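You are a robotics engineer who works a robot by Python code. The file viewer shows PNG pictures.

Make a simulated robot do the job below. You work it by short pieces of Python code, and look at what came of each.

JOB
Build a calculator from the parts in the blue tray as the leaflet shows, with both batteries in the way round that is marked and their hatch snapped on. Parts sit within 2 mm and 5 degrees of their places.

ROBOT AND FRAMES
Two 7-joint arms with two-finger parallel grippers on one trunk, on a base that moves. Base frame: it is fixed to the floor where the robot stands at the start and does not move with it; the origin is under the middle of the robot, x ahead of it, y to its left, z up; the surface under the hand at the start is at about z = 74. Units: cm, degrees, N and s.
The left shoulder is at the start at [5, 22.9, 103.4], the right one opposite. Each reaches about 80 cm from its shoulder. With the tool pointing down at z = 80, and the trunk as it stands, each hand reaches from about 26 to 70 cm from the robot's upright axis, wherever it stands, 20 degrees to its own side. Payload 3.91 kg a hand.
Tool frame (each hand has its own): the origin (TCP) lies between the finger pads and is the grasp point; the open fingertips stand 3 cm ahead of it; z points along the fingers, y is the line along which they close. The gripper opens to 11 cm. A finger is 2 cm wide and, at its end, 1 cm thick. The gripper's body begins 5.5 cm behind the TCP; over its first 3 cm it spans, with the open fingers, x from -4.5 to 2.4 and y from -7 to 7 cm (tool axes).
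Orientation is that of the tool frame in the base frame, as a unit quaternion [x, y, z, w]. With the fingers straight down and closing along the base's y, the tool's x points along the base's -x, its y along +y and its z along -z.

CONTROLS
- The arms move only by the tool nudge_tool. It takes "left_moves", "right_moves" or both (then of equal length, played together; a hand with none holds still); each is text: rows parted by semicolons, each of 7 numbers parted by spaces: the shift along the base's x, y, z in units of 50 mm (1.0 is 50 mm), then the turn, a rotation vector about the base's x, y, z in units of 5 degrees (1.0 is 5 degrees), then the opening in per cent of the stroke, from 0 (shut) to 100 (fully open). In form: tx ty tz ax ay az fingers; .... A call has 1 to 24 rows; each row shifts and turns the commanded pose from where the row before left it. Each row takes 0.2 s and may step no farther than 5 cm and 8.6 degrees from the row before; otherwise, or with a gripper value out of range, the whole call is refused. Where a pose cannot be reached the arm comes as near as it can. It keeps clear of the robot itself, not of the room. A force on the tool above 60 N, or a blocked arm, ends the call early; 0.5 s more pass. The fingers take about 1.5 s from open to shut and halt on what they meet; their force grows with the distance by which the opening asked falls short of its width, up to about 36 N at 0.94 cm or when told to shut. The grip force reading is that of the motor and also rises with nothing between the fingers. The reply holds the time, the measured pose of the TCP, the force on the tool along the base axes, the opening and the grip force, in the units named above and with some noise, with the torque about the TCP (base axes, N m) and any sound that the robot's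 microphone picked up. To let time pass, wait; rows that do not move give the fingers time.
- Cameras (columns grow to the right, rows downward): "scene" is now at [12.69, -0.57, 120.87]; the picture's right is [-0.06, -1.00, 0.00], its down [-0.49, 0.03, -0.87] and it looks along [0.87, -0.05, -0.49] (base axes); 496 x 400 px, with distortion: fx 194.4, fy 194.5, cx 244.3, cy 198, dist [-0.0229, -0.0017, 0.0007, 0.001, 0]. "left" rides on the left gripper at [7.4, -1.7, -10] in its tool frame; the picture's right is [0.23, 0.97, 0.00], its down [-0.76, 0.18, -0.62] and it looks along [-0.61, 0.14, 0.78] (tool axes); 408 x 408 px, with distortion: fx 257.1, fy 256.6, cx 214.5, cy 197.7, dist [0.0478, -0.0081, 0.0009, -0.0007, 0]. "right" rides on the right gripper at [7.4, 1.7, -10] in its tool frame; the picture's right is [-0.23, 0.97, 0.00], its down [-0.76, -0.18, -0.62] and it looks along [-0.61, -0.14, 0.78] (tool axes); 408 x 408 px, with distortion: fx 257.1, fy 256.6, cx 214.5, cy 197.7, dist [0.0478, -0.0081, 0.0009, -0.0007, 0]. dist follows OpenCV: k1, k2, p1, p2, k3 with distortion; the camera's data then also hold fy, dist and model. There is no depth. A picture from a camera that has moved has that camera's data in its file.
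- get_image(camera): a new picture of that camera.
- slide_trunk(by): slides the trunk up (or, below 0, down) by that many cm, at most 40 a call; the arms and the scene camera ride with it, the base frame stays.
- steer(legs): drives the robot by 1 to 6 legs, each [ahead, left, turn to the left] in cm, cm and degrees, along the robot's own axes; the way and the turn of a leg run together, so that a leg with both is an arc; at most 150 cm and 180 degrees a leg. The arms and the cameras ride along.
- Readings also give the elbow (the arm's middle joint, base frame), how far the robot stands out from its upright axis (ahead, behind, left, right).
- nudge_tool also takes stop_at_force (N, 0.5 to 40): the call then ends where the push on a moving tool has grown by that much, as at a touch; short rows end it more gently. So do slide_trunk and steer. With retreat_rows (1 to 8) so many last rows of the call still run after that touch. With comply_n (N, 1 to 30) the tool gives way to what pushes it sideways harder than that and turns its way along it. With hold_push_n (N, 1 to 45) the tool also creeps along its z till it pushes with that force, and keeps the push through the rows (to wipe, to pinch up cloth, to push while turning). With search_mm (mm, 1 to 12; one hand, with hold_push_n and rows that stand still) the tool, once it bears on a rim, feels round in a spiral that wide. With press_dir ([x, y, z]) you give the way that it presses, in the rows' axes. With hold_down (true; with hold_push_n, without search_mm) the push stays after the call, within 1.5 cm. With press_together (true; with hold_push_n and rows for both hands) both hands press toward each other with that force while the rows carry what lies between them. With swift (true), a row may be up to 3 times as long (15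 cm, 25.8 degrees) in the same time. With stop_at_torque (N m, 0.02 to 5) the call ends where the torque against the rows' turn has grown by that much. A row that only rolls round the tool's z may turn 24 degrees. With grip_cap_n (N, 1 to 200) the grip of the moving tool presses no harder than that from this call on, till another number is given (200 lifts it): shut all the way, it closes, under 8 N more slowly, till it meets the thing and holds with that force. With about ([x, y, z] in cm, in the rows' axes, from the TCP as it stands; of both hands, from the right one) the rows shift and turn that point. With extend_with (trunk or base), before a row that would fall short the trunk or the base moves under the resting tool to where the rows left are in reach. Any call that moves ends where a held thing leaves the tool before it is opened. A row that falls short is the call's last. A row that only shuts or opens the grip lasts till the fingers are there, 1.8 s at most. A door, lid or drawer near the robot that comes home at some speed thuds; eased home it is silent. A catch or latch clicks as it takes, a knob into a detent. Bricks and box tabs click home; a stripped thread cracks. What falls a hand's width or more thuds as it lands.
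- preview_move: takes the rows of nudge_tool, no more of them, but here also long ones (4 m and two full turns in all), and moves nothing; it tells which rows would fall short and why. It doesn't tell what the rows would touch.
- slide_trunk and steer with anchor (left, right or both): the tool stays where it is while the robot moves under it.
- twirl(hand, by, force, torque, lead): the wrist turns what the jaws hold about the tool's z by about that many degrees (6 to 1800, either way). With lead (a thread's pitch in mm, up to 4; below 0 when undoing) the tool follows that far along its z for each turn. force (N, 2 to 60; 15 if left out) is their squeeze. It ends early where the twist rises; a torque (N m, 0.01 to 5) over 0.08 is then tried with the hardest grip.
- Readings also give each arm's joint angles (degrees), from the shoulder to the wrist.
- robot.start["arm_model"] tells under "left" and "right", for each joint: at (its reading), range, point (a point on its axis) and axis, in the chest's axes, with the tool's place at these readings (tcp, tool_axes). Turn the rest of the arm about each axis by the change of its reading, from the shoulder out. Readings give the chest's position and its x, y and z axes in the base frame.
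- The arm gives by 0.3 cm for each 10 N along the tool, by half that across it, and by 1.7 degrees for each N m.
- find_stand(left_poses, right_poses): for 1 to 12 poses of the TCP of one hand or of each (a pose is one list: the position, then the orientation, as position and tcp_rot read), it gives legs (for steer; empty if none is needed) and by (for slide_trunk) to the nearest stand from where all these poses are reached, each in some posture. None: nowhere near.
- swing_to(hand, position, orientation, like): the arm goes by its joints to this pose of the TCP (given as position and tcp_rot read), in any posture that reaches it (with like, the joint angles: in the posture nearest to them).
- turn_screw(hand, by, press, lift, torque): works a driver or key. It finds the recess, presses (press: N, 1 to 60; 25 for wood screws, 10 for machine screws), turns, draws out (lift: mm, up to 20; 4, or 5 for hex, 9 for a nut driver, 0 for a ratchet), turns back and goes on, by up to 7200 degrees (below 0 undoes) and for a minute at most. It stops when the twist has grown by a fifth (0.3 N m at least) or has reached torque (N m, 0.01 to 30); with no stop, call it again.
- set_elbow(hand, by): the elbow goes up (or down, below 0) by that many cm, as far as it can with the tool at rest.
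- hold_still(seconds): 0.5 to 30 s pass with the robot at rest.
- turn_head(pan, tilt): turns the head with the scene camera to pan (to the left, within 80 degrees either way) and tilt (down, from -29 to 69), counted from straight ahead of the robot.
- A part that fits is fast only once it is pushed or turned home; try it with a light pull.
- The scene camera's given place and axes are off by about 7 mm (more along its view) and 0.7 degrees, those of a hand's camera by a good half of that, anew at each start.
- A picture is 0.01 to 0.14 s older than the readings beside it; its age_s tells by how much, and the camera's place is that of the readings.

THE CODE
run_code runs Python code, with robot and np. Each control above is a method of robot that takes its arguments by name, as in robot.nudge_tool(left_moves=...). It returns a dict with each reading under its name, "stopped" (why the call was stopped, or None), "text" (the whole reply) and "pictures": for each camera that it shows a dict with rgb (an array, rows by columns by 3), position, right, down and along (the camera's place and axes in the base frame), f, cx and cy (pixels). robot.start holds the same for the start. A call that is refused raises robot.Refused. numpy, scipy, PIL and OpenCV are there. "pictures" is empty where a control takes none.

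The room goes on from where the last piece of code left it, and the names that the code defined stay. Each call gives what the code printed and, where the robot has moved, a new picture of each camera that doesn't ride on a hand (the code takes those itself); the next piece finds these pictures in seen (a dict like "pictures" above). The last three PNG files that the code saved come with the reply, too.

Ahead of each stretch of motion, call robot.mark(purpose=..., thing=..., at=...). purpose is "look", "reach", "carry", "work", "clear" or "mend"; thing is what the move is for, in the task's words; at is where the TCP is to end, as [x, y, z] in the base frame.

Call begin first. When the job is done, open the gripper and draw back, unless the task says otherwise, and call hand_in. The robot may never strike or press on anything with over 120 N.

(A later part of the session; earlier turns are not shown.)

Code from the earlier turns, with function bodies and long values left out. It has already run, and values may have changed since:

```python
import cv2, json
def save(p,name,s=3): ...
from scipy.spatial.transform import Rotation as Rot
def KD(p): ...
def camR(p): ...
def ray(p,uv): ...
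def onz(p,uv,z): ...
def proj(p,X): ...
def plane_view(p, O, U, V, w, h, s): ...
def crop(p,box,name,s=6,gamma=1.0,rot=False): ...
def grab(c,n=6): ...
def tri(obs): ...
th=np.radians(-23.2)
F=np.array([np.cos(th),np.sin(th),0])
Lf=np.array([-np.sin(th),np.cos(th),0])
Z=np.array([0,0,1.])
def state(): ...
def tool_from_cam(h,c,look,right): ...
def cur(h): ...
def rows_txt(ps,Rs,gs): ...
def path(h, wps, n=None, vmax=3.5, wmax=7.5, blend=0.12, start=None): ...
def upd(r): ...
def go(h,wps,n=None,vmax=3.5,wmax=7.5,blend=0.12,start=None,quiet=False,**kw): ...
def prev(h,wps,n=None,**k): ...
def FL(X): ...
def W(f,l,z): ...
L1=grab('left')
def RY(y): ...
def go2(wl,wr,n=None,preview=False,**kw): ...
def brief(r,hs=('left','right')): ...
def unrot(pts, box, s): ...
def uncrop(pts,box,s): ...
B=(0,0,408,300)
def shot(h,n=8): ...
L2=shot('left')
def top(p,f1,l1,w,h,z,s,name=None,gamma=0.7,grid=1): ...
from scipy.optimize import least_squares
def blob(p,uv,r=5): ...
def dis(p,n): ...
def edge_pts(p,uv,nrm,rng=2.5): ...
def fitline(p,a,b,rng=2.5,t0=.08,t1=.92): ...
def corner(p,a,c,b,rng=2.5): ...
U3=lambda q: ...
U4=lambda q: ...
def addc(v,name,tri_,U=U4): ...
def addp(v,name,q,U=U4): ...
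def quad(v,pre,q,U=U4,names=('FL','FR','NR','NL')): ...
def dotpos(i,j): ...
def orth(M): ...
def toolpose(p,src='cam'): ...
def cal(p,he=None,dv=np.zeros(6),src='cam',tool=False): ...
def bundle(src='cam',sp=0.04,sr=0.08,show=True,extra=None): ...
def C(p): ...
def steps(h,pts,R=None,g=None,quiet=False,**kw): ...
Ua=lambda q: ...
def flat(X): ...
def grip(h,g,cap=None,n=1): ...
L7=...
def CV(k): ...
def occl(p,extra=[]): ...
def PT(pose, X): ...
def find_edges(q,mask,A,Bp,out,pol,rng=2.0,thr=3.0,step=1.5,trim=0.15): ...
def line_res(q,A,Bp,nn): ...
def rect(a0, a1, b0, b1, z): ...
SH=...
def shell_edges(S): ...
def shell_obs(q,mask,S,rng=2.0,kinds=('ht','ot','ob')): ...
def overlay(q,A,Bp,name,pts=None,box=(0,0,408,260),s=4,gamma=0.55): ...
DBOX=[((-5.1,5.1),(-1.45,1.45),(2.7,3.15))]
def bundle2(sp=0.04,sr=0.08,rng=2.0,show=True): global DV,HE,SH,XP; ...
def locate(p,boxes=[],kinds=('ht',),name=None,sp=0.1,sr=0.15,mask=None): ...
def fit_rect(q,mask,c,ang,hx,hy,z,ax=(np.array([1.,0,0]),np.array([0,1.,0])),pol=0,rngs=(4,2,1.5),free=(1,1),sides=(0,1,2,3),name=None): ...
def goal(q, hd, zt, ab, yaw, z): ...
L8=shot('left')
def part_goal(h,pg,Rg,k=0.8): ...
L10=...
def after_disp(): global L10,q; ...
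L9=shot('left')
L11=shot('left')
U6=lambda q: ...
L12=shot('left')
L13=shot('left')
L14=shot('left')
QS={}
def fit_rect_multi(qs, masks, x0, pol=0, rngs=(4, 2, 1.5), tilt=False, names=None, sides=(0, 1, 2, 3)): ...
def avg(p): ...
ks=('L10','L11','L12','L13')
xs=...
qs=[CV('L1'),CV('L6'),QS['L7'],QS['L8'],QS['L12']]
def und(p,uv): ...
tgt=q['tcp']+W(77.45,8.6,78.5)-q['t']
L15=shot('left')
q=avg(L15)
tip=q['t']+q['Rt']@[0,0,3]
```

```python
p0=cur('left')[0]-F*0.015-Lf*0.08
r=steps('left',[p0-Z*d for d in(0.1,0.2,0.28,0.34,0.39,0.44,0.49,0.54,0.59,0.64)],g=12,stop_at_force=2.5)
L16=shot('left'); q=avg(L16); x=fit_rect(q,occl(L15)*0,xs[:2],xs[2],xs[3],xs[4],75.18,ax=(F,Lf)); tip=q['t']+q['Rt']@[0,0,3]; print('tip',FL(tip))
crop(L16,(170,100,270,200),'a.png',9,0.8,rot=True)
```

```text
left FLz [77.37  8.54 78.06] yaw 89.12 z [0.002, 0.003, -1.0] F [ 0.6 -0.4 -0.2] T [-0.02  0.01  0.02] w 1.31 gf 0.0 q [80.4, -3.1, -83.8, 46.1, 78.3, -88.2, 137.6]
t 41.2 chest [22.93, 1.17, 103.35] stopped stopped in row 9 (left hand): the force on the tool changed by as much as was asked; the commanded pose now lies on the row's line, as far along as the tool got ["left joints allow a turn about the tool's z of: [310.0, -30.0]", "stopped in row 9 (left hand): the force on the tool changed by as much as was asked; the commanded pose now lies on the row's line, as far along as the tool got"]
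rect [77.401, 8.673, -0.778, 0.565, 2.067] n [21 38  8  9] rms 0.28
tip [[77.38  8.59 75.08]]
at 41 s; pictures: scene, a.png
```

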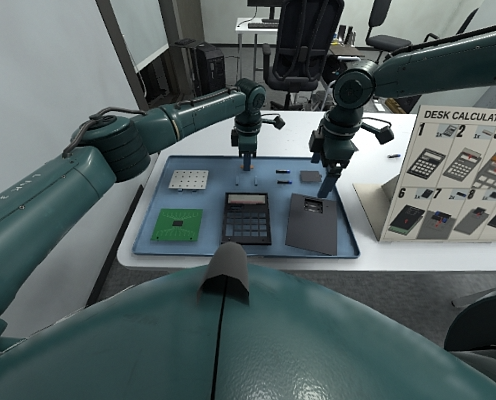

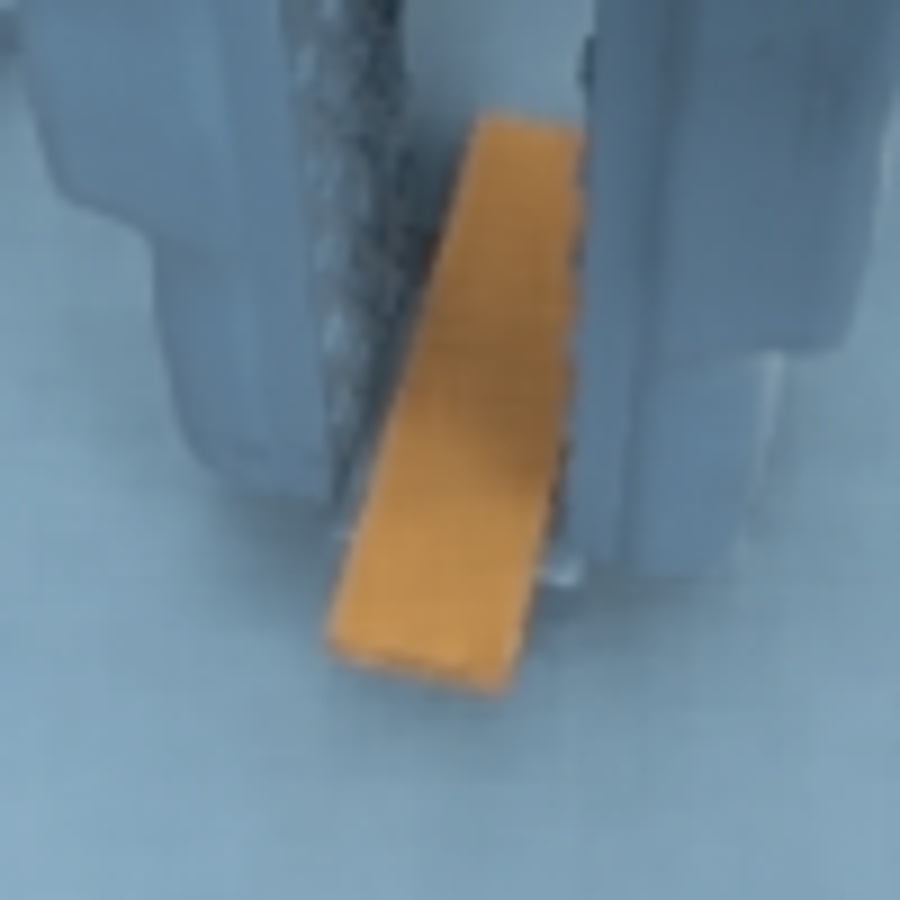

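```python
r=grip('left',0,12)
if 0.95<r['left_grip_width']<1.2:
    pS=PT((SH['f'],SH['l'],SH['ang']),[SH['sa'],SH['sb'],78.9])[0]; print(FL(pS))
    robot.mark(purpose='carry',thing='solar cell',at=(pS-Z*.7).tolist())
    p0=cur('left')[0]
    r=go('left',[(p0+Z*2,),(pS+Z*1.6,RY(89.23)),(pS,)],n=11)
    L17=shot('left'); SBOX=[((-2.2,2.2),(-.6,.6),(2.7,3.15))]
    q=locate(L17,SBOX,name='a.png'); crop(L17,(170,90,270,200),'b.png',9,0.6,rot=True)
    hs=fit_rect(cal(L17,tool=True),occl(L17)*0,(0,0),0,2.03,.56,2.83,pol=0,rngs=(3,2,1.5))
```

```text
left FLz [77.36  8.54 78.07] yaw 89.12 z [0.002, 0.003, -1.0] F [0.  0.  0.8] T [-0.04  0.01  0.  ] w 1.04 gf 17.2 q [80.4, -3.1, -83.8, 46.1, 78.3, -88.2, 137.6]
t 41.9 chest [22.93, 1.17, 103.35] stopped None ['left_mean force: [-0.18, 0.3, -0.18]', 'right_mean force: [0.14, -0.31, -0.05]', "left joints allow a turn about the tool's z of: [310.0, -30.0]"]
[[61.92 11.65 78.9 ]]
left FLz [61.88 11.74 79.04] yaw 89.21 z [-0.001, -0.009, -1.0] F [0.3 0.7 1.1] T [-0.01  0.02  0.  ] w 1.03 gf 16.9 q [76.1, 18.0, -83.7, 99.5, 77.4, -93.7, 169.0]
t 44.4 chest [22.93, 1.17, 103.34] stopped None ["left joints allow a turn about the tool's z of: [340.0, 0.0]"]
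locate n 852 rms 0.26 dv [-0.07  0.02  0.04] [ 0.08  0.03 -0.13]
rect [-0.025, 0.015, -0.17, 2.051, 0.574] n [10  6 34 23] rms 0.50
at 44 s; pictures: scene, a.png, b.png
```

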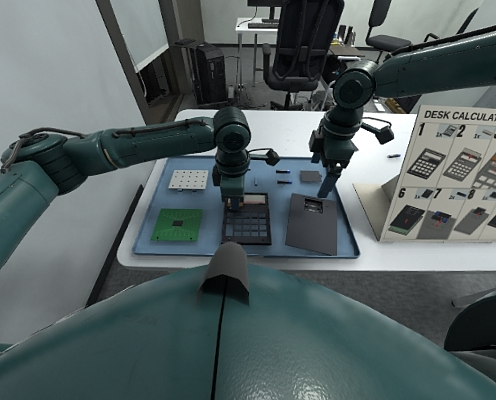

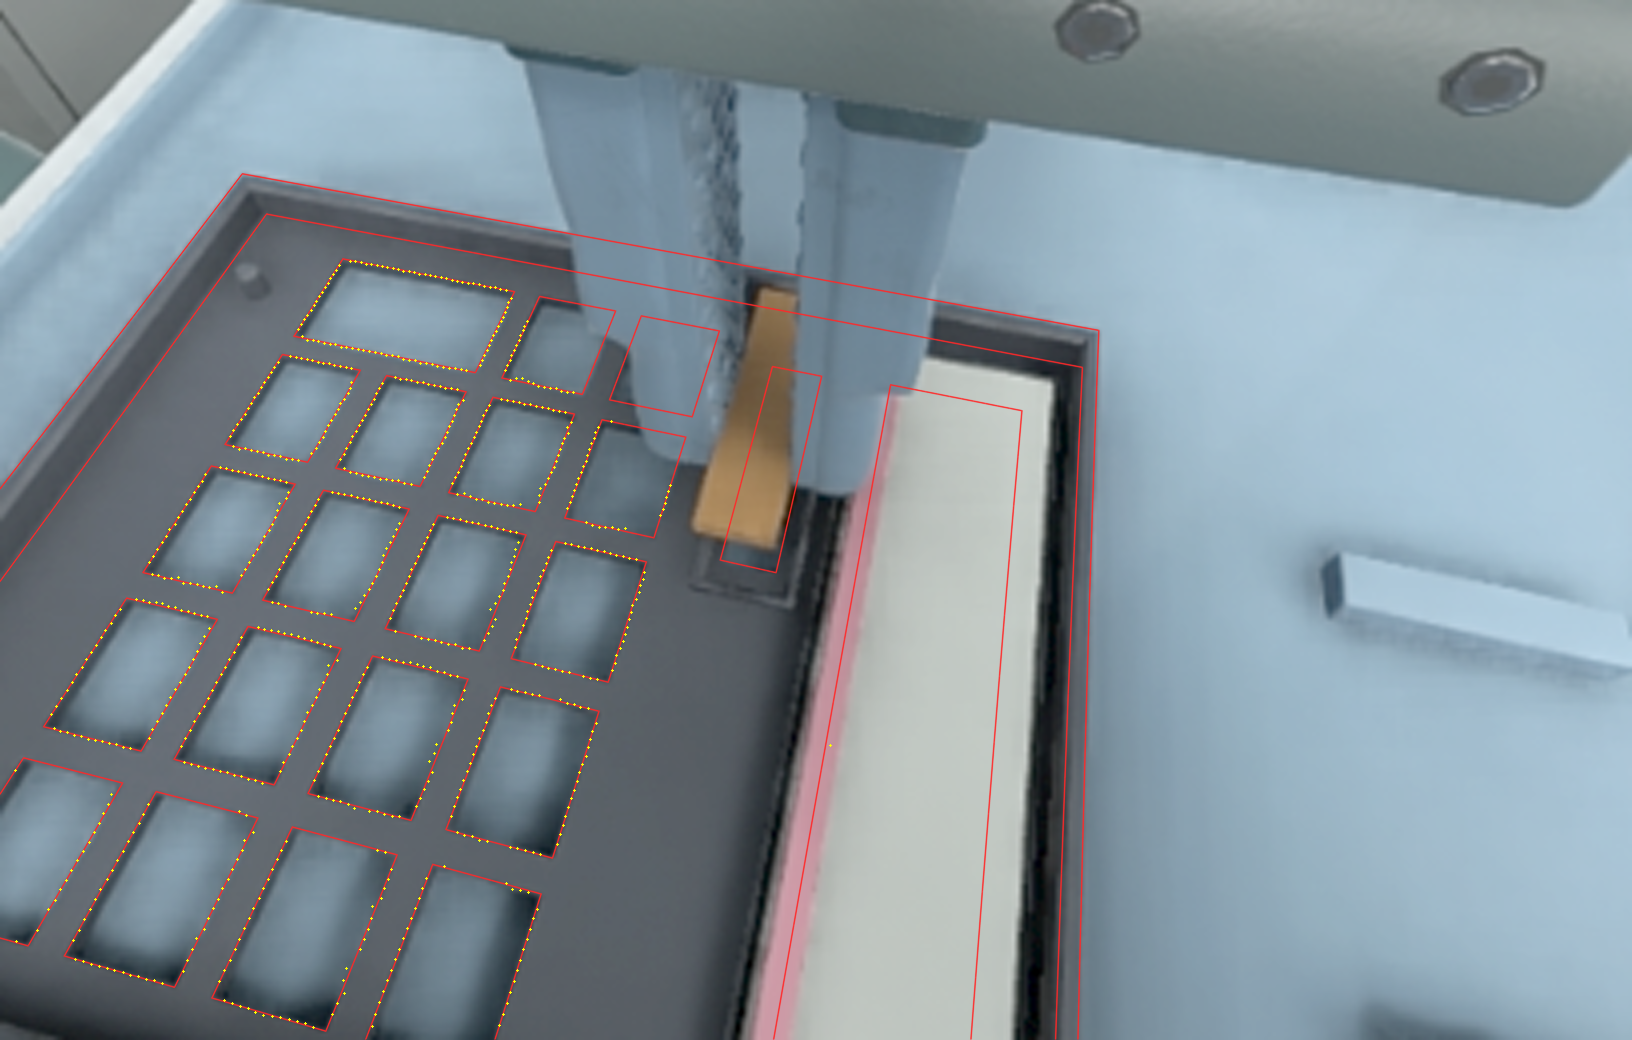

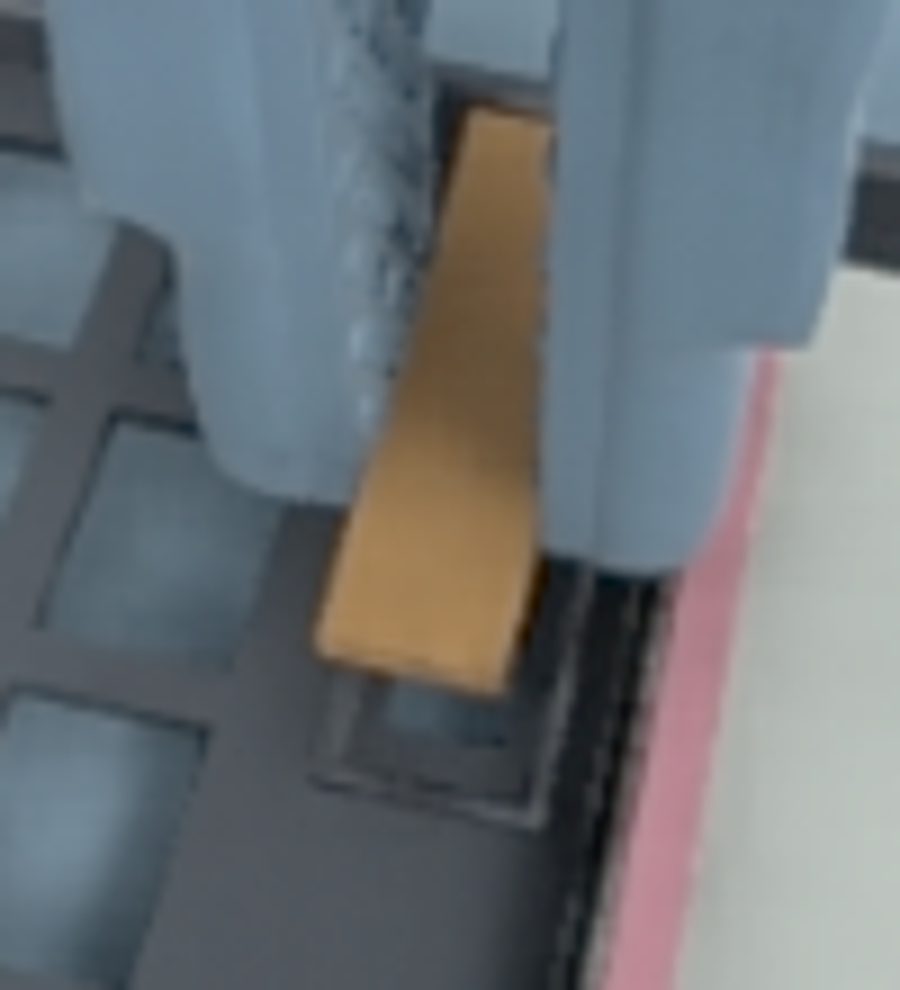

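```python
hs=np.array([-0.04,0.005,-0.05])
pg,Rg=goal(q,hs,2.83,(SH['sa'],SH['sb']),90,78.26)
r=go('left',[(pg+(Rg.apply([0,0,2.83])-cur('left')[1].apply([0,0,2.83])),)],n=4)
L18=shot('left'); q=locate(L18,SBOX); pg,Rg=goal(q,hs,2.83,(SH['sa'],SH['sb']),90,78.26)
crop(L18,(170,90,270,200),'a.png',9,0.6,rot=True)
```

```text
part off by [-0.12  0.12 76.25] turn needed [ 0.37 -0.29  0.1 ]
left FLz [62.07 11.55 78.39] yaw 89.12 z [-0.001, -0.009, -1.0] F [-1.5  0.7  3.3] T [ 0.03 -0.02 -0.02] w 1.03 gf 16.8 q [75.5, 17.6, -84.0, 98.5, 76.7, -93.0, 168.5]
t 45.5 chest [22.9, 1.18, 103.35] stopped None ["left joints allow a turn about the tool's z of: [340.0, 0.0]"]
locate n 852 rms 0.25 dv [-0.07  0.05  0.07] [ 0.08  0.01 -0.09]
part off by [ 0.07 -0.03 75.63] turn needed [ 0.36 -0.27  0.15]
at 45 s; pictures: scene, a.png
```

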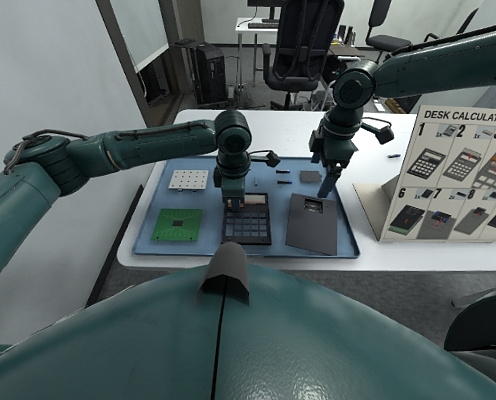

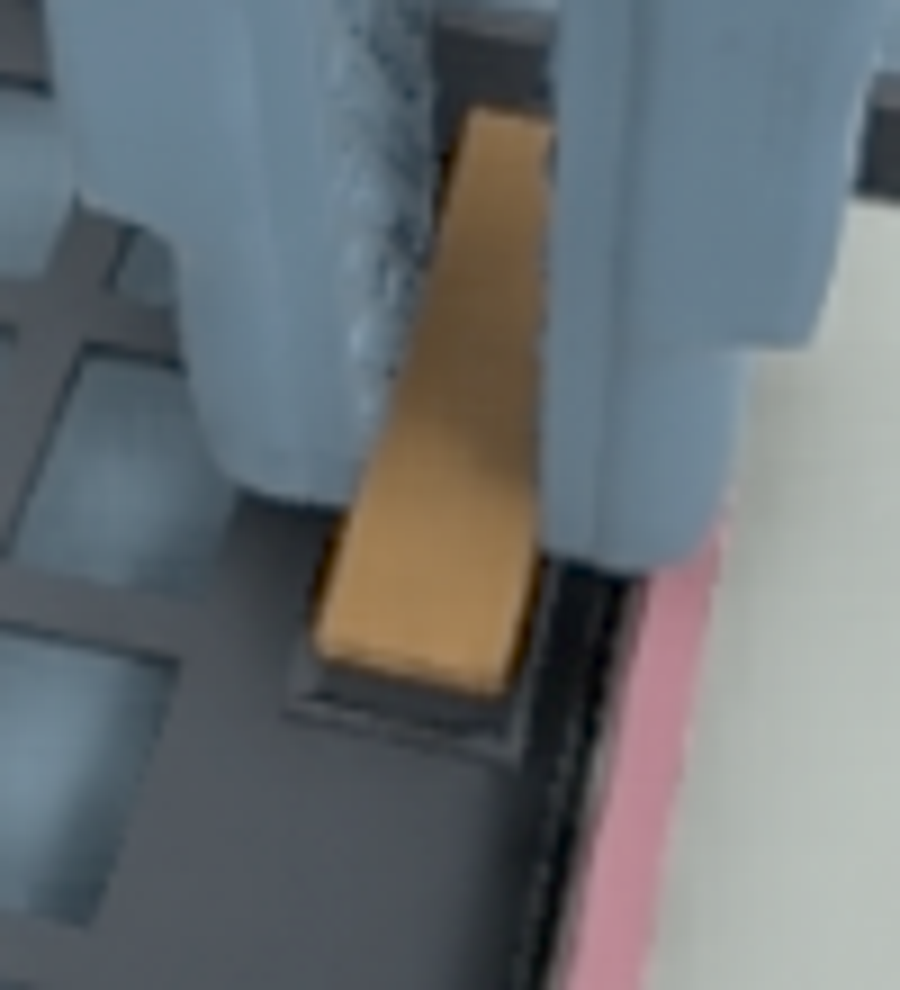

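```python
r=steps('left',[cur('left')[0]-F*0.09+Z*0.12+Lf*0.03])
L18=shot('left'); q=locate(L18,SBOX); pg,Rg=goal(q,hs,2.83,(SH['sa'],SH['sb']),90,78.26)
off=FL(q['t']+q['Rt']@[hs[0],hs[1],2.83]-pS)[0]
def after_sol():
    global L19,q
    robot.mark(purpose='clear',thing='solar cell',at=cur('left')[0].tolist())
    r=grip('left',14)
    L19=shot('left'); q=locate(L19,[((-2.3,2.3),(-.7,.7),(3,3.8))]); crop(L19,(170,90,270,200),'a.png',9,0.6,rot=True)
    x=fit_rect(q,occl(L19)*0,FL(pS)[0,:2],-.77,.56,2.03,74.99,ax=(F,Lf),rngs=(2,1.5)); print(FL(pS))
if np.abs(off[:2]).max()<0.05: after_sol()
```

```text
left FLz [62.09 11.62 78.38] yaw 89.12 z [0.001, -0.013, -1.0] F [ 1.9 -1.6  2.9] T [-0.   -0.02 -0.03] w 1.03 gf 16.6 q [75.5, 17.8, -84.0, 98.9, 76.6, -93.0, 168.6]
t 45.9 chest [22.92, 1.17, 103.34] stopped None ["left joints allow a turn about the tool's z of: [340.0, 0.0]"]
locate n 829 rms 0.23 dv [-0.13  0.    0.08] [ 0.19 -0.   -0.08]
part off by [ 0.04 -0.01 75.63] turn needed [ 0.5  -0.23  0.14]
left FLz [62.09 11.62 78.38] yaw 89.53 z [-0.001, -0.009, -1.0] F [-0.5  0.7  2. ] T [ 0.05 -0.04  0.01] w 1.53 gf 0.2 q [75.4, 17.8, -83.9, 98.8, 76.7, -93.1, 168.8]
t 46.5 chest [22.92, 1.18, 103.34] stopped None ['left_mean force: [0.39, 0.0, 2.75]', 'right_mean force: [-0.31, 0.13, 0.02]', "left joints allow a turn about the tool's z of: [340.0, 0.0]"]
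locate n 587 rms 0.47 dv [0.1  0.01 0.1 ] [-0.01 -0.05 -0.41]
rect [61.938, 11.708, -1.348, 0.656, 2.029] n [ 7 21 10  7] rms 0.26
[[61.92 11.65 78.9 ]]
at 47 s; pictures: scene, a.png
```

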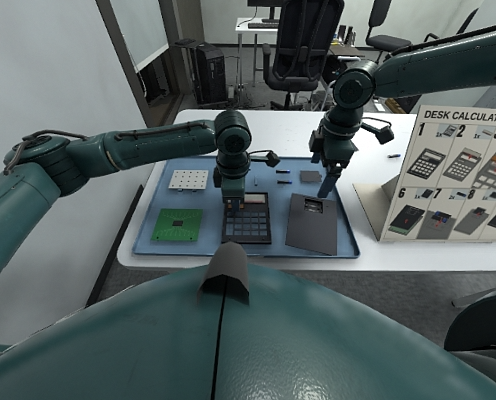

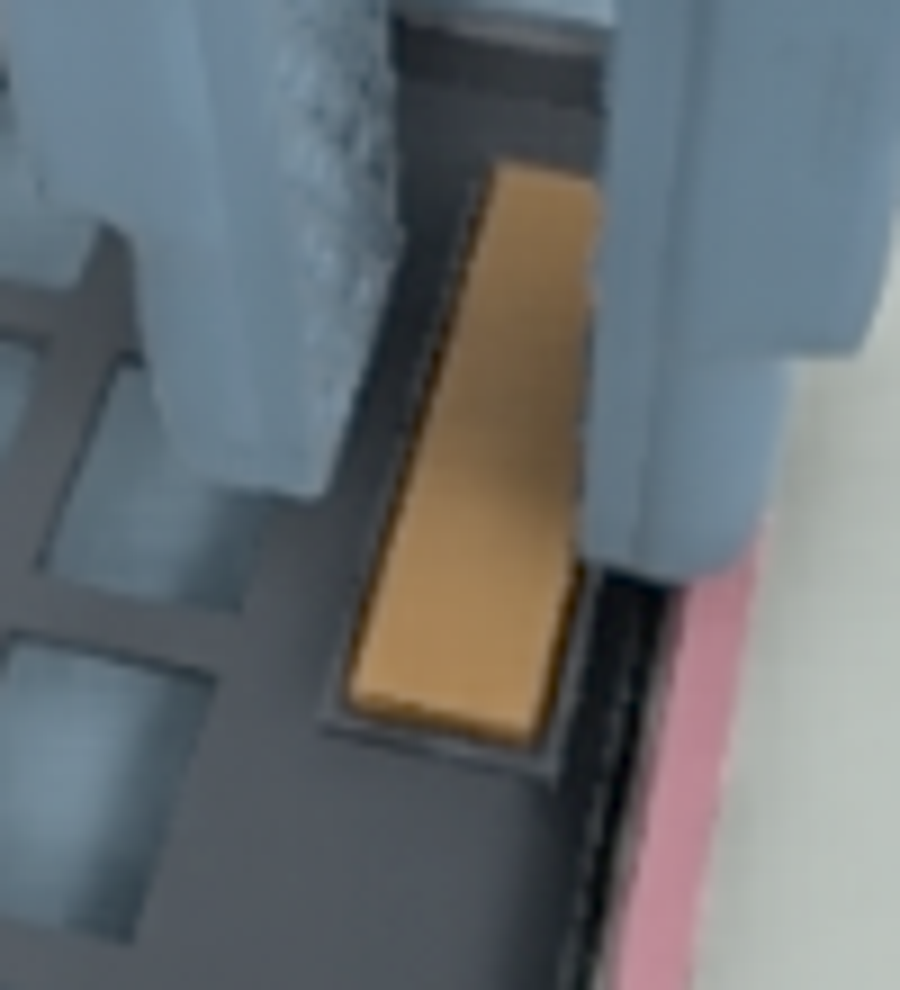

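```python
def shell_fit(q,m,kinds=('ht',),span=0.3,skip=()):
    best=None
    for df in np.arange(-span,span+.01,0.1):
        for dl in np.arange(-span,span+.01,0.15):
            x=np.array([SH['f']+df,SH['l']+dl,SH['ang']])
            def S_(x): return dict(SH,f=x[0],l=x[1],ang=x[2])
            for rng in(2.8,1.5):
                I,uv=shell_obs(q,m,S_(x),rng,kinds); ok=~np.isin(I,skip); I=I[ok];uv=uv[ok]; nn=und(q,uv)
                def res(x):
                    A,Bp,_,_=shell_edges(S_(x)); return line_res(q,A[I],Bp[I],nn)/0.5
                s=least_squares(res,x,loss='soft_l1'); x=s.x
            sc=(np.abs(s.fun)<0.8).sum()
            if best is None or sc>best[0]: best=(sc,x,0.5*np.sqrt(np.mean(s.fun**2)),uv)
    print('shell',best[0],best[1],'rms %.2f'%best[2]); return best[1],best[3]
q=avg(L19); x,uv=shell_fit(q,occl(L19),skip=range(8))
SH.update(f=x[0],l=x[1],ang=x[2]); A_,B_,_,_=shell_edges(SH); overlay(q,A_,B_,'a.png',uv)
def SP(a,b,z): return PT((SH['f'],SH['l'],SH['ang']),[a,b,z])[0]
q=locate(L19,[((-2.3,2.3),(-.9,.7),(3,3.8))])
c=FL(SP(SH['sa'],SH['sb'],0))[0]; print(c); x=fit_rect(q,occl(L19)*0,c[:2],SH['ang'],.56,2.03,74.99,ax=(F,Lf),rngs=(2,1.5),pol=-1)
```

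```text
shell 613 [59.32  8.83 -0.45] rms 0.37
locate n 815 rms 0.26 dv [ 0.03 -0.02  0.09] [0.04 0.04 0.  ]
[62.29 11.61  0.  ]
rect [62.294, 11.668, -0.574, 0.569, 2.028] n [12 37  7 10] rms 0.20
at 47 s; pictures: a.png
```

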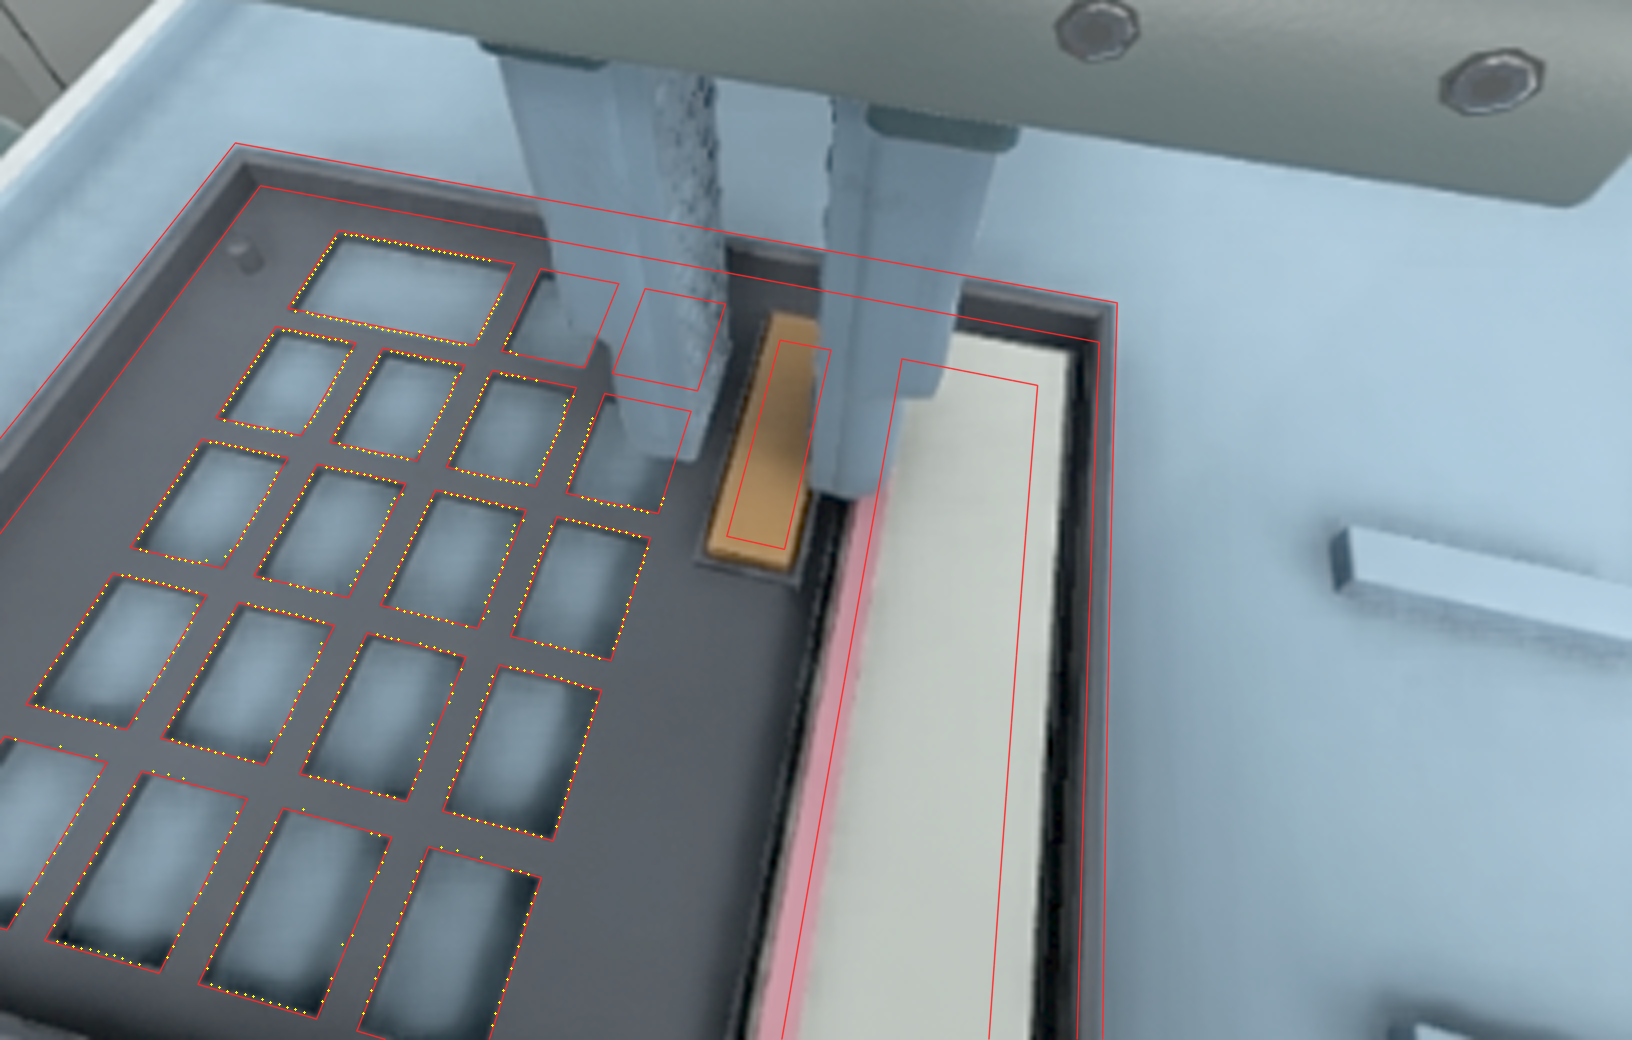

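```python
p0=cur('left')[0]; pp=p0-F*0.95
robot.mark(purpose='work',thing='solar cell',at=(pp-Z*0.4).tolist())
r=steps('left',[p0+Z*0.45,p0+Z*0.5-F*0.3,pp+Z*0.35,pp]+[pp-Z*d for d in np.arange(0.15,0.85,0.07)],stop_at_force=4)
L20=shot('left'); q=locate(L20,[((-2.3,2.3),(-2.2,0),(2.9,3.3))]); print(FL(q['t']))
p0=cur('left')[0]
_=prev('left',[(p0+Z*2,),(W(65,17,84),RY(0),60)],wmax=8)
```

```text
left FLz [60.98 11.56 78.09] yaw 89.53 z [-0.004, -0.009, -1.0] F [-0.3  0.3  1. ] T [ 0.03 -0.03  0.  ] w 1.52 gf 0.1 q [74.8, 18.1, -84.1, 100.8, 76.2, -93.3, 170.5]
t 48.8 chest [22.93, 1.17, 103.34] stopped stopped in row 9 (left hand): the force on the tool changed by as much as was asked; the commanded pose now lies on the row's line, as far along as the tool got ["left joints allow a turn about the tool's z of: [340.0, 0.0]", "stopped in row 9 (left hand): the force on the tool changed by as much as was asked; the commanded pose now lies on the row's line, as far along as the tool got"]
locate n 769 rms 0.25 dv [0.16 0.01 0.08] [ 0.03  0.   -0.04]
[[61.14 11.57 78.17]]
every row is in reach
at 49 s; pictures: scene
```

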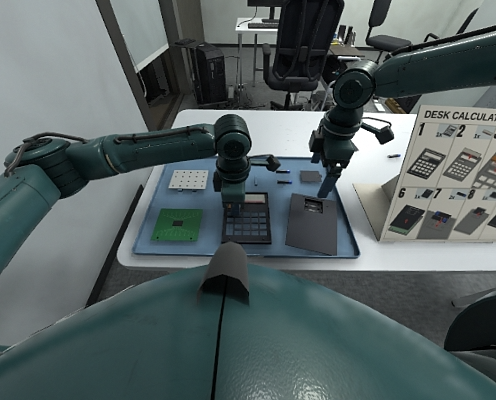

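```python
robot.mark(purpose='reach',thing='key mat',at=W(71.65,25.1,78.3).tolist())
r=go('left',[(p0+Z*2,),(W(65,17,84),RY(0),60)],wmax=8)
L21=shot('left')
r=go('left',[(W(71.65,25.1,80.5),RY(-90.6),77)],wmax=8)
L22=shot('left'); crop(L21,B,'a.png',4,0.6,rot=True); crop(L22,B,'b.png',3,0.9,rot=True)
```

```text
left FLz [64.96 17.01 84.13] yaw -0.34 z [0.005, 0.003, -1.0] F [ 0.3  0.  -0.3] T [-0.02  0.03 -0.01] w 6.54 gf 0.1 q [84.0, 25.7, -82.8, 99.1, 85.0, -95.5, 72.2]
t 52.4 chest [22.93, 1.16, 103.3] stopped None ["left joints allow a turn about the tool's z of: [240.0, -100.0]"]
left FLz [71.73 25.18 80.52] yaw -90.47 z [0.0, 0.0, -1.0] F [-0.5  0.2 -0.3] T [0.   0.04 0.  ] w 8.41 gf 0.0 q [82.2, 32.4, -85.8, 86.9, 83.6, -89.8, -36.6]
t 55.9 chest [22.93, 1.17, 103.32] stopped None ["left joints allow a turn about the tool's z of: [130.0, -210.0]"]
at 56 s; pictures: scene, a.png, b.png
```

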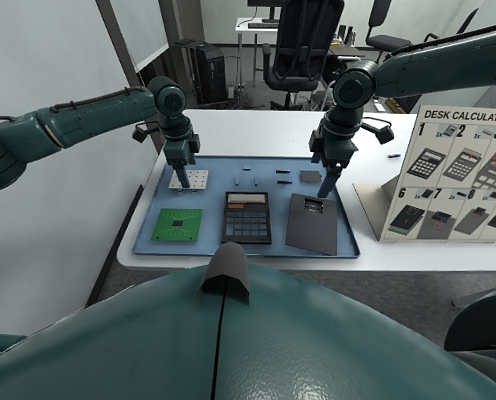

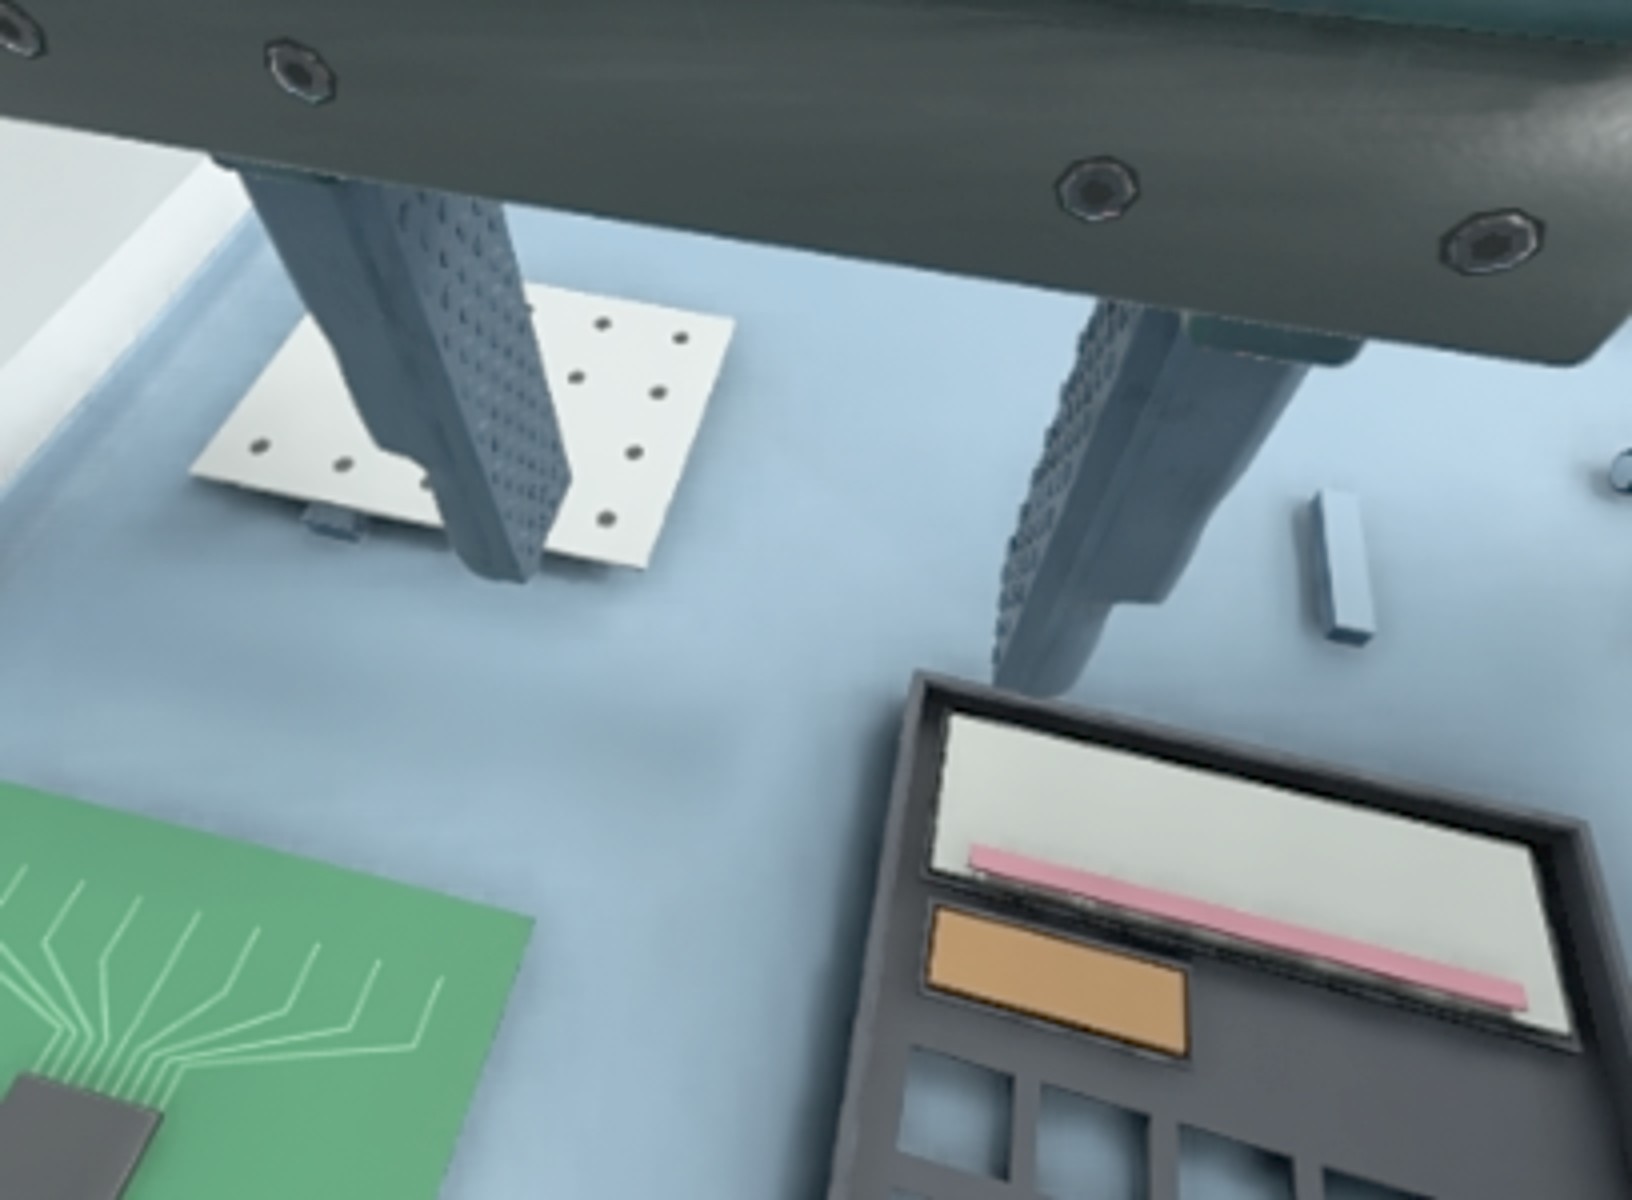

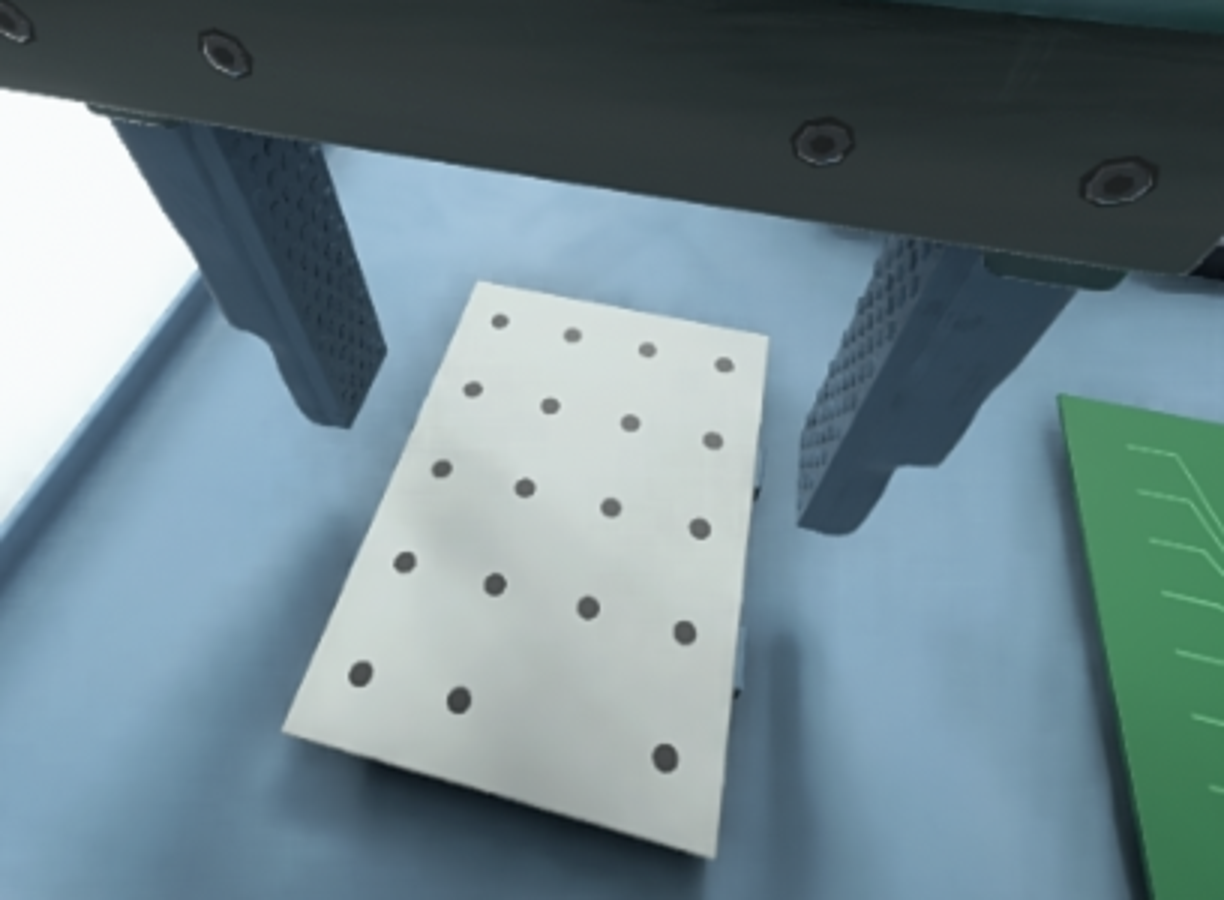

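```python
INNER=lambda q: None
def shell_mask(q,rects):
    m=np.zeros((408,408),np.uint8)
    for a0,a1,b0,b1,z0,z1 in rects:
        uv=proj(q,[SP(a,b,z) for a in np.linspace(a0,a1,5) for b in np.linspace(b0,b1,5) for z in(z0,z1)]); uv=uv[uv[:,0]>-5000]; cv2.fillConvexPoly(m,cv2.convexHull(uv.round().astype(np.int32)),1)
    return m
UP=[(2.1,7.2,-5.2,5.2,74.78,75.1)]
qs=[locate(p,mask=shell_mask(C(p),UP)) for p in(L19,L20,L21)]
c=FL(SP(SH['wa'],0,0))[0]; print(c); x=fit_rect_multi(qs,[occl(q) for q in qs],[c[0],c[1],SH['ang'],1.42,5.03,75.1],pol=-1,tilt=True,rngs=(2,1.5),sides=(0,2,3))
c=FL(SP(SH['sa'],SH['sb'],0))[0]; print(c); x=fit_rect_multi(qs,[occl(q) for q in qs],[c[0],c[1],SH['ang'],.57,2.03,75.0],pol=-1,rngs=(2,1.5))
DOTS=[(i,j) for i in range(4) for j in range(5) if (i,j)!=(2,4)]
DL=np.array([[(1.5-i)*SH['pa'],(j-2)*SH['pb'],0] for i,j in DOTS])
def fit_dots(q,mask,c,R,r=6):
    x=np.zeros(6)
    def X(x): return (Rot.from_rotvec(x[3:])*R).apply(DL)+c+x[:3]
    for it in range(2):
        uv=proj(q,X(x)); ok=np.array([(6<a<401)and(6<b<401)and mask[int(b),int(a)]==0 for a,b in uv]); o=np.array([blob(q,a,r) for a in uv[ok]])
        s=least_squares(lambda x:(proj(q,X(x)[ok])-o).ravel(),x,loss='soft_l1',f_scale=.3); x=s.x
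    print('dots',ok.sum(),'rms %.2f'%np.sqrt(np.mean(s.fun**2))); return c+x[:3],Rot.from_rotvec(x[3:])*R
RT=Rot.from_euler('z',th)
q=avg(L22); cm,Rm=fit_dots(q,occl(L22),W(71.65,25.7,75.5),RT); print(FL(cm),np.degrees((RT.inv()*Rm).as_rotvec()),'tcp',FL(q['t']))
x=fit_rect(q,occl(L22),FL(cm)[0,:2],-.6,3.73,5.3,cm[2]-0.03,ax=(F,Lf),pol=-1)
crop(L21,(240,150,370,200),'a.png',12,0.7,rot=True)
```

```text
locate n 815 rms 0.26 dv [ 0.03 -0.02  0.09] [0.04 0.04 0.  ]
locate n 797 rms 0.26 dv [0.15 0.01 0.08] [ 0.04 -0.   -0.02]
locate n 122 rms 0.26 dv [0.12 0.11 0.05] [-0.01  0.    0.28]
[64.87  8.78  0.  ]
rectM [64.91, 8.748, -0.121, 1.421, 5.056, 75.082, -0.012, 0.02] [[79, 0, 8, 0], [77, 0, 18, 0], [94, 0, 26, 26]] rms 0.24
[62.29 11.61  0.  ]
rectM [62.292, 11.611, -0.283, 0.56, 2.002, 75.054, -0.0, -0.0] [[7, 37, 3, 10], [6, 5, 0, 10], [37, 37, 10, 10]] rms 0.17
dots 19 rms 0.09
[[71.74 25.68 75.65]] [-0.16  0.06 -1.08] tcp [[71.69 25.14 80.51]]
rect [71.747, 25.684, -1.026, 3.737, 5.291] n [98 98 69 69] rms 0.13
at 56 s; pictures: a.png
```

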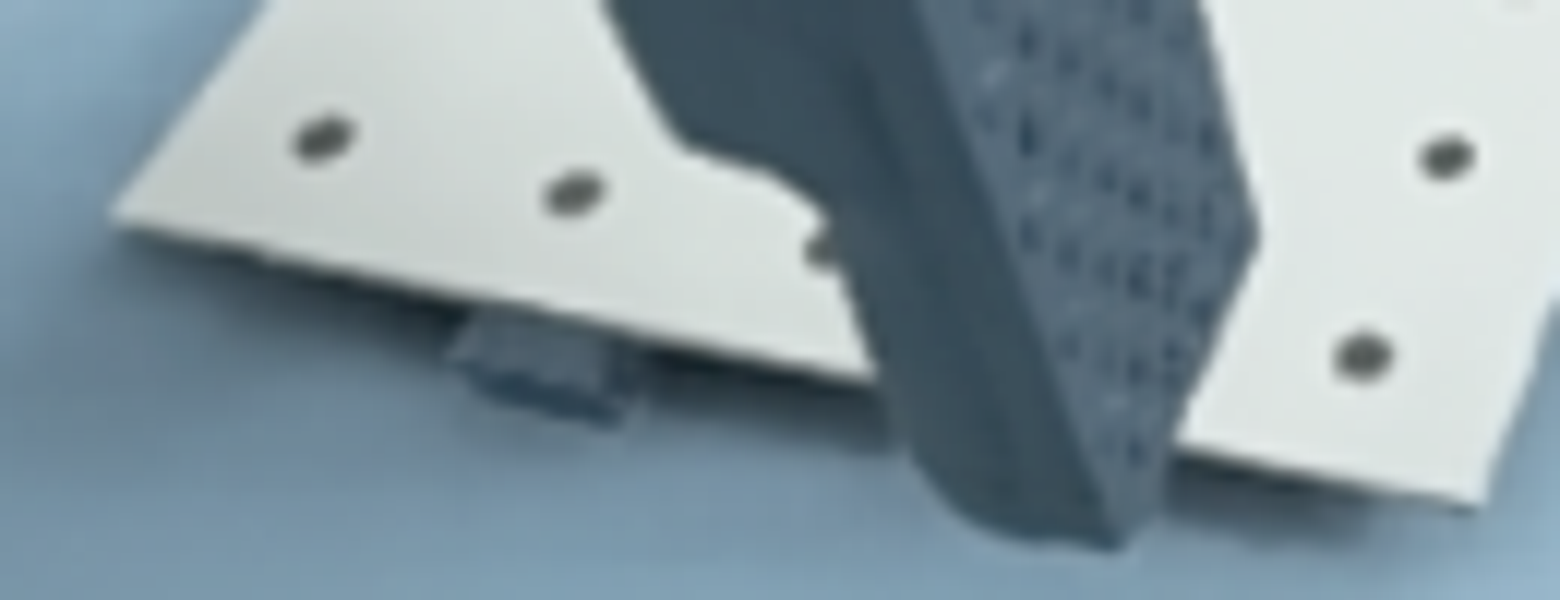

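```python
tgt=q['tcp']+W(71.735,25.08,78.5)-q['t']
r=go('left',[(tgt,RY(-91.0),74)],n=4)
L23=shot('left'); qt=cal(L23,tool=True)
RMT=Rot.from_matrix(np.array([[0,1.,0],[1,0,0],[0,0,-1]]))
cmt,Rmt=fit_dots(qt,occl(L23),np.array([0.6,0,2.87]),RMT,7); print(cmt,np.degrees((Rmt*RMT.inv()).as_rotvec()))
if 2.74<cmt[2]<2.93:
    r=grip('left',0,10)
    L24=shot('left'); cmt,Rmt=fit_dots(cal(L24,tool=True),occl(L24),cmt,Rmt,7); print(cmt,np.degrees((Rmt*RMT.inv()).as_rotvec())); crop(L24,B,'a.png',3,0.9,rot=True)
```

```text
left FLz [71.6  24.94 78.65] yaw -90.88 z [-0.003, -0.001, -1.0] F [ 0.2 -0.   0.7] T [ 0.04 -0.02 -0.02] w 8.11 gf 0.1 q [80.4, 32.0, -86.4, 86.2, 82.0, -87.9, -37.1]
t 57.1 chest [22.93, 1.17, 103.32] stopped None ["left joints allow a turn about the tool's z of: [130.0, -210.0]"]
dots 19 rms 0.10
[ 0.66 -0.02  3.01] [ 0.08 -0.18  0.05]
at 57 s; pictures: scene
```

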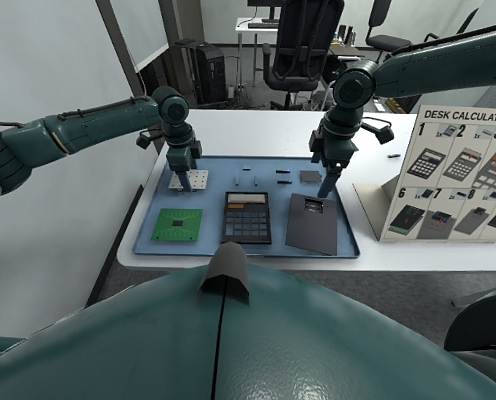

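```python
r=steps('left',[cur('left')[0]-Z*0.17+Lf*0.04])
L23=shot('left'); cmt,Rmt=fit_dots(cal(L23,tool=True),occl(L23),cmt-[0,0,.15],Rmt,7); print(cmt)
if 2.7<cmt[2]<2.93:
    r=grip('left',0,10)
    L24=shot('left'); cmt,Rmt=fit_dots(cal(L24,tool=True),occl(L24),cmt,Rmt,7); print(cmt,np.degrees((Rmt*RMT.inv()).as_rotvec()))
    if 7.2<r['left_grip_width']<7.6:
        Rg=Rot.from_euler('z',np.degrees(th)+SH['ang'],degrees=True)*Rmt.inv(); AM=SH['a0']-1.5*SH['pa']
        pM=SP(AM,0,76.5)-Rg.apply(cmt); print(FL(pM))
        robot.mark(purpose='carry',thing='key mat',at=(pM-Z*1.45).tolist())
        p0=cur('left')[0]; r=go('left',[(p0+Z*2,),(pM+Z*1.5,Rg),(pM,)],n=12)
        L25=shot('left'); crop(L25,B,'a.png',4,0.6,rot=True)
        cmt,Rmt=fit_dots(cal(L25,tool=True),occl(L25),cmt,Rmt,7); print(cmt,np.degrees((Rmt*RMT.inv()).as_rotvec()))
```

```text
left FLz [71.79 25.18 78.3 ] yaw -90.88 z [-0.002, 0.001, -1.0] F [-0.3 -0.8 -0.4] T [ 0.   -0.01  0.  ] w 8.11 gf 0.1 q [80.2, 32.1, -86.5, 85.9, 81.9, -87.7, -37.4]
t 57.5 chest [22.93, 1.17, 103.32] stopped None ["left joints allow a turn about the tool's z of: [130.0, -210.0]"]
dots 19 rms 0.09
[ 0.52 -0.07  2.82]
left FLz [71.77 25.16 78.3 ] yaw -90.88 z [-0.003, -0.001, -1.0] F [-0.5  0.3  0.1] T [-0.02 -0.03  0.01] w 7.46 gf 8.7 q [80.2, 32.0, -86.5, 85.9, 81.9, -87.7, -37.4]
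t 58.5 chest [22.93, 1.17, 103.31] stopped None ['left_mean force: [-0.34, -0.15, -0.04]', 'right_mean force: [0.19, 0.25, -0.17]', "left joints allow a turn about the tool's z of: [130.0, -210.0]"]
dots 19 rms 0.10
[0.53 0.02 2.76] [ 0.02 -0.12  0.02]
[[57.33  8.31 79.26]]
left FLz [57.28  8.1  79.19] yaw -90.31 z [0.001, 0.002, -1.0] F [ 0.5 -0.3 -1.3] T [ 0.02 -0.01  0.02] w 7.46 gf 8.5 q [79.9, 12.8, -89.3, 104.0, 80.1, -91.0, 0.3]
t 61.3 chest [22.93, 1.17, 103.31] stopped None ["left joints allow a turn about the tool's z of: [170.0, -180.0]"]
dots 19 rms 0.12
[0.53 0.02 2.76] [-0.02 -0.12  0.01]
at 61 s; pictures: scene, a.png
```

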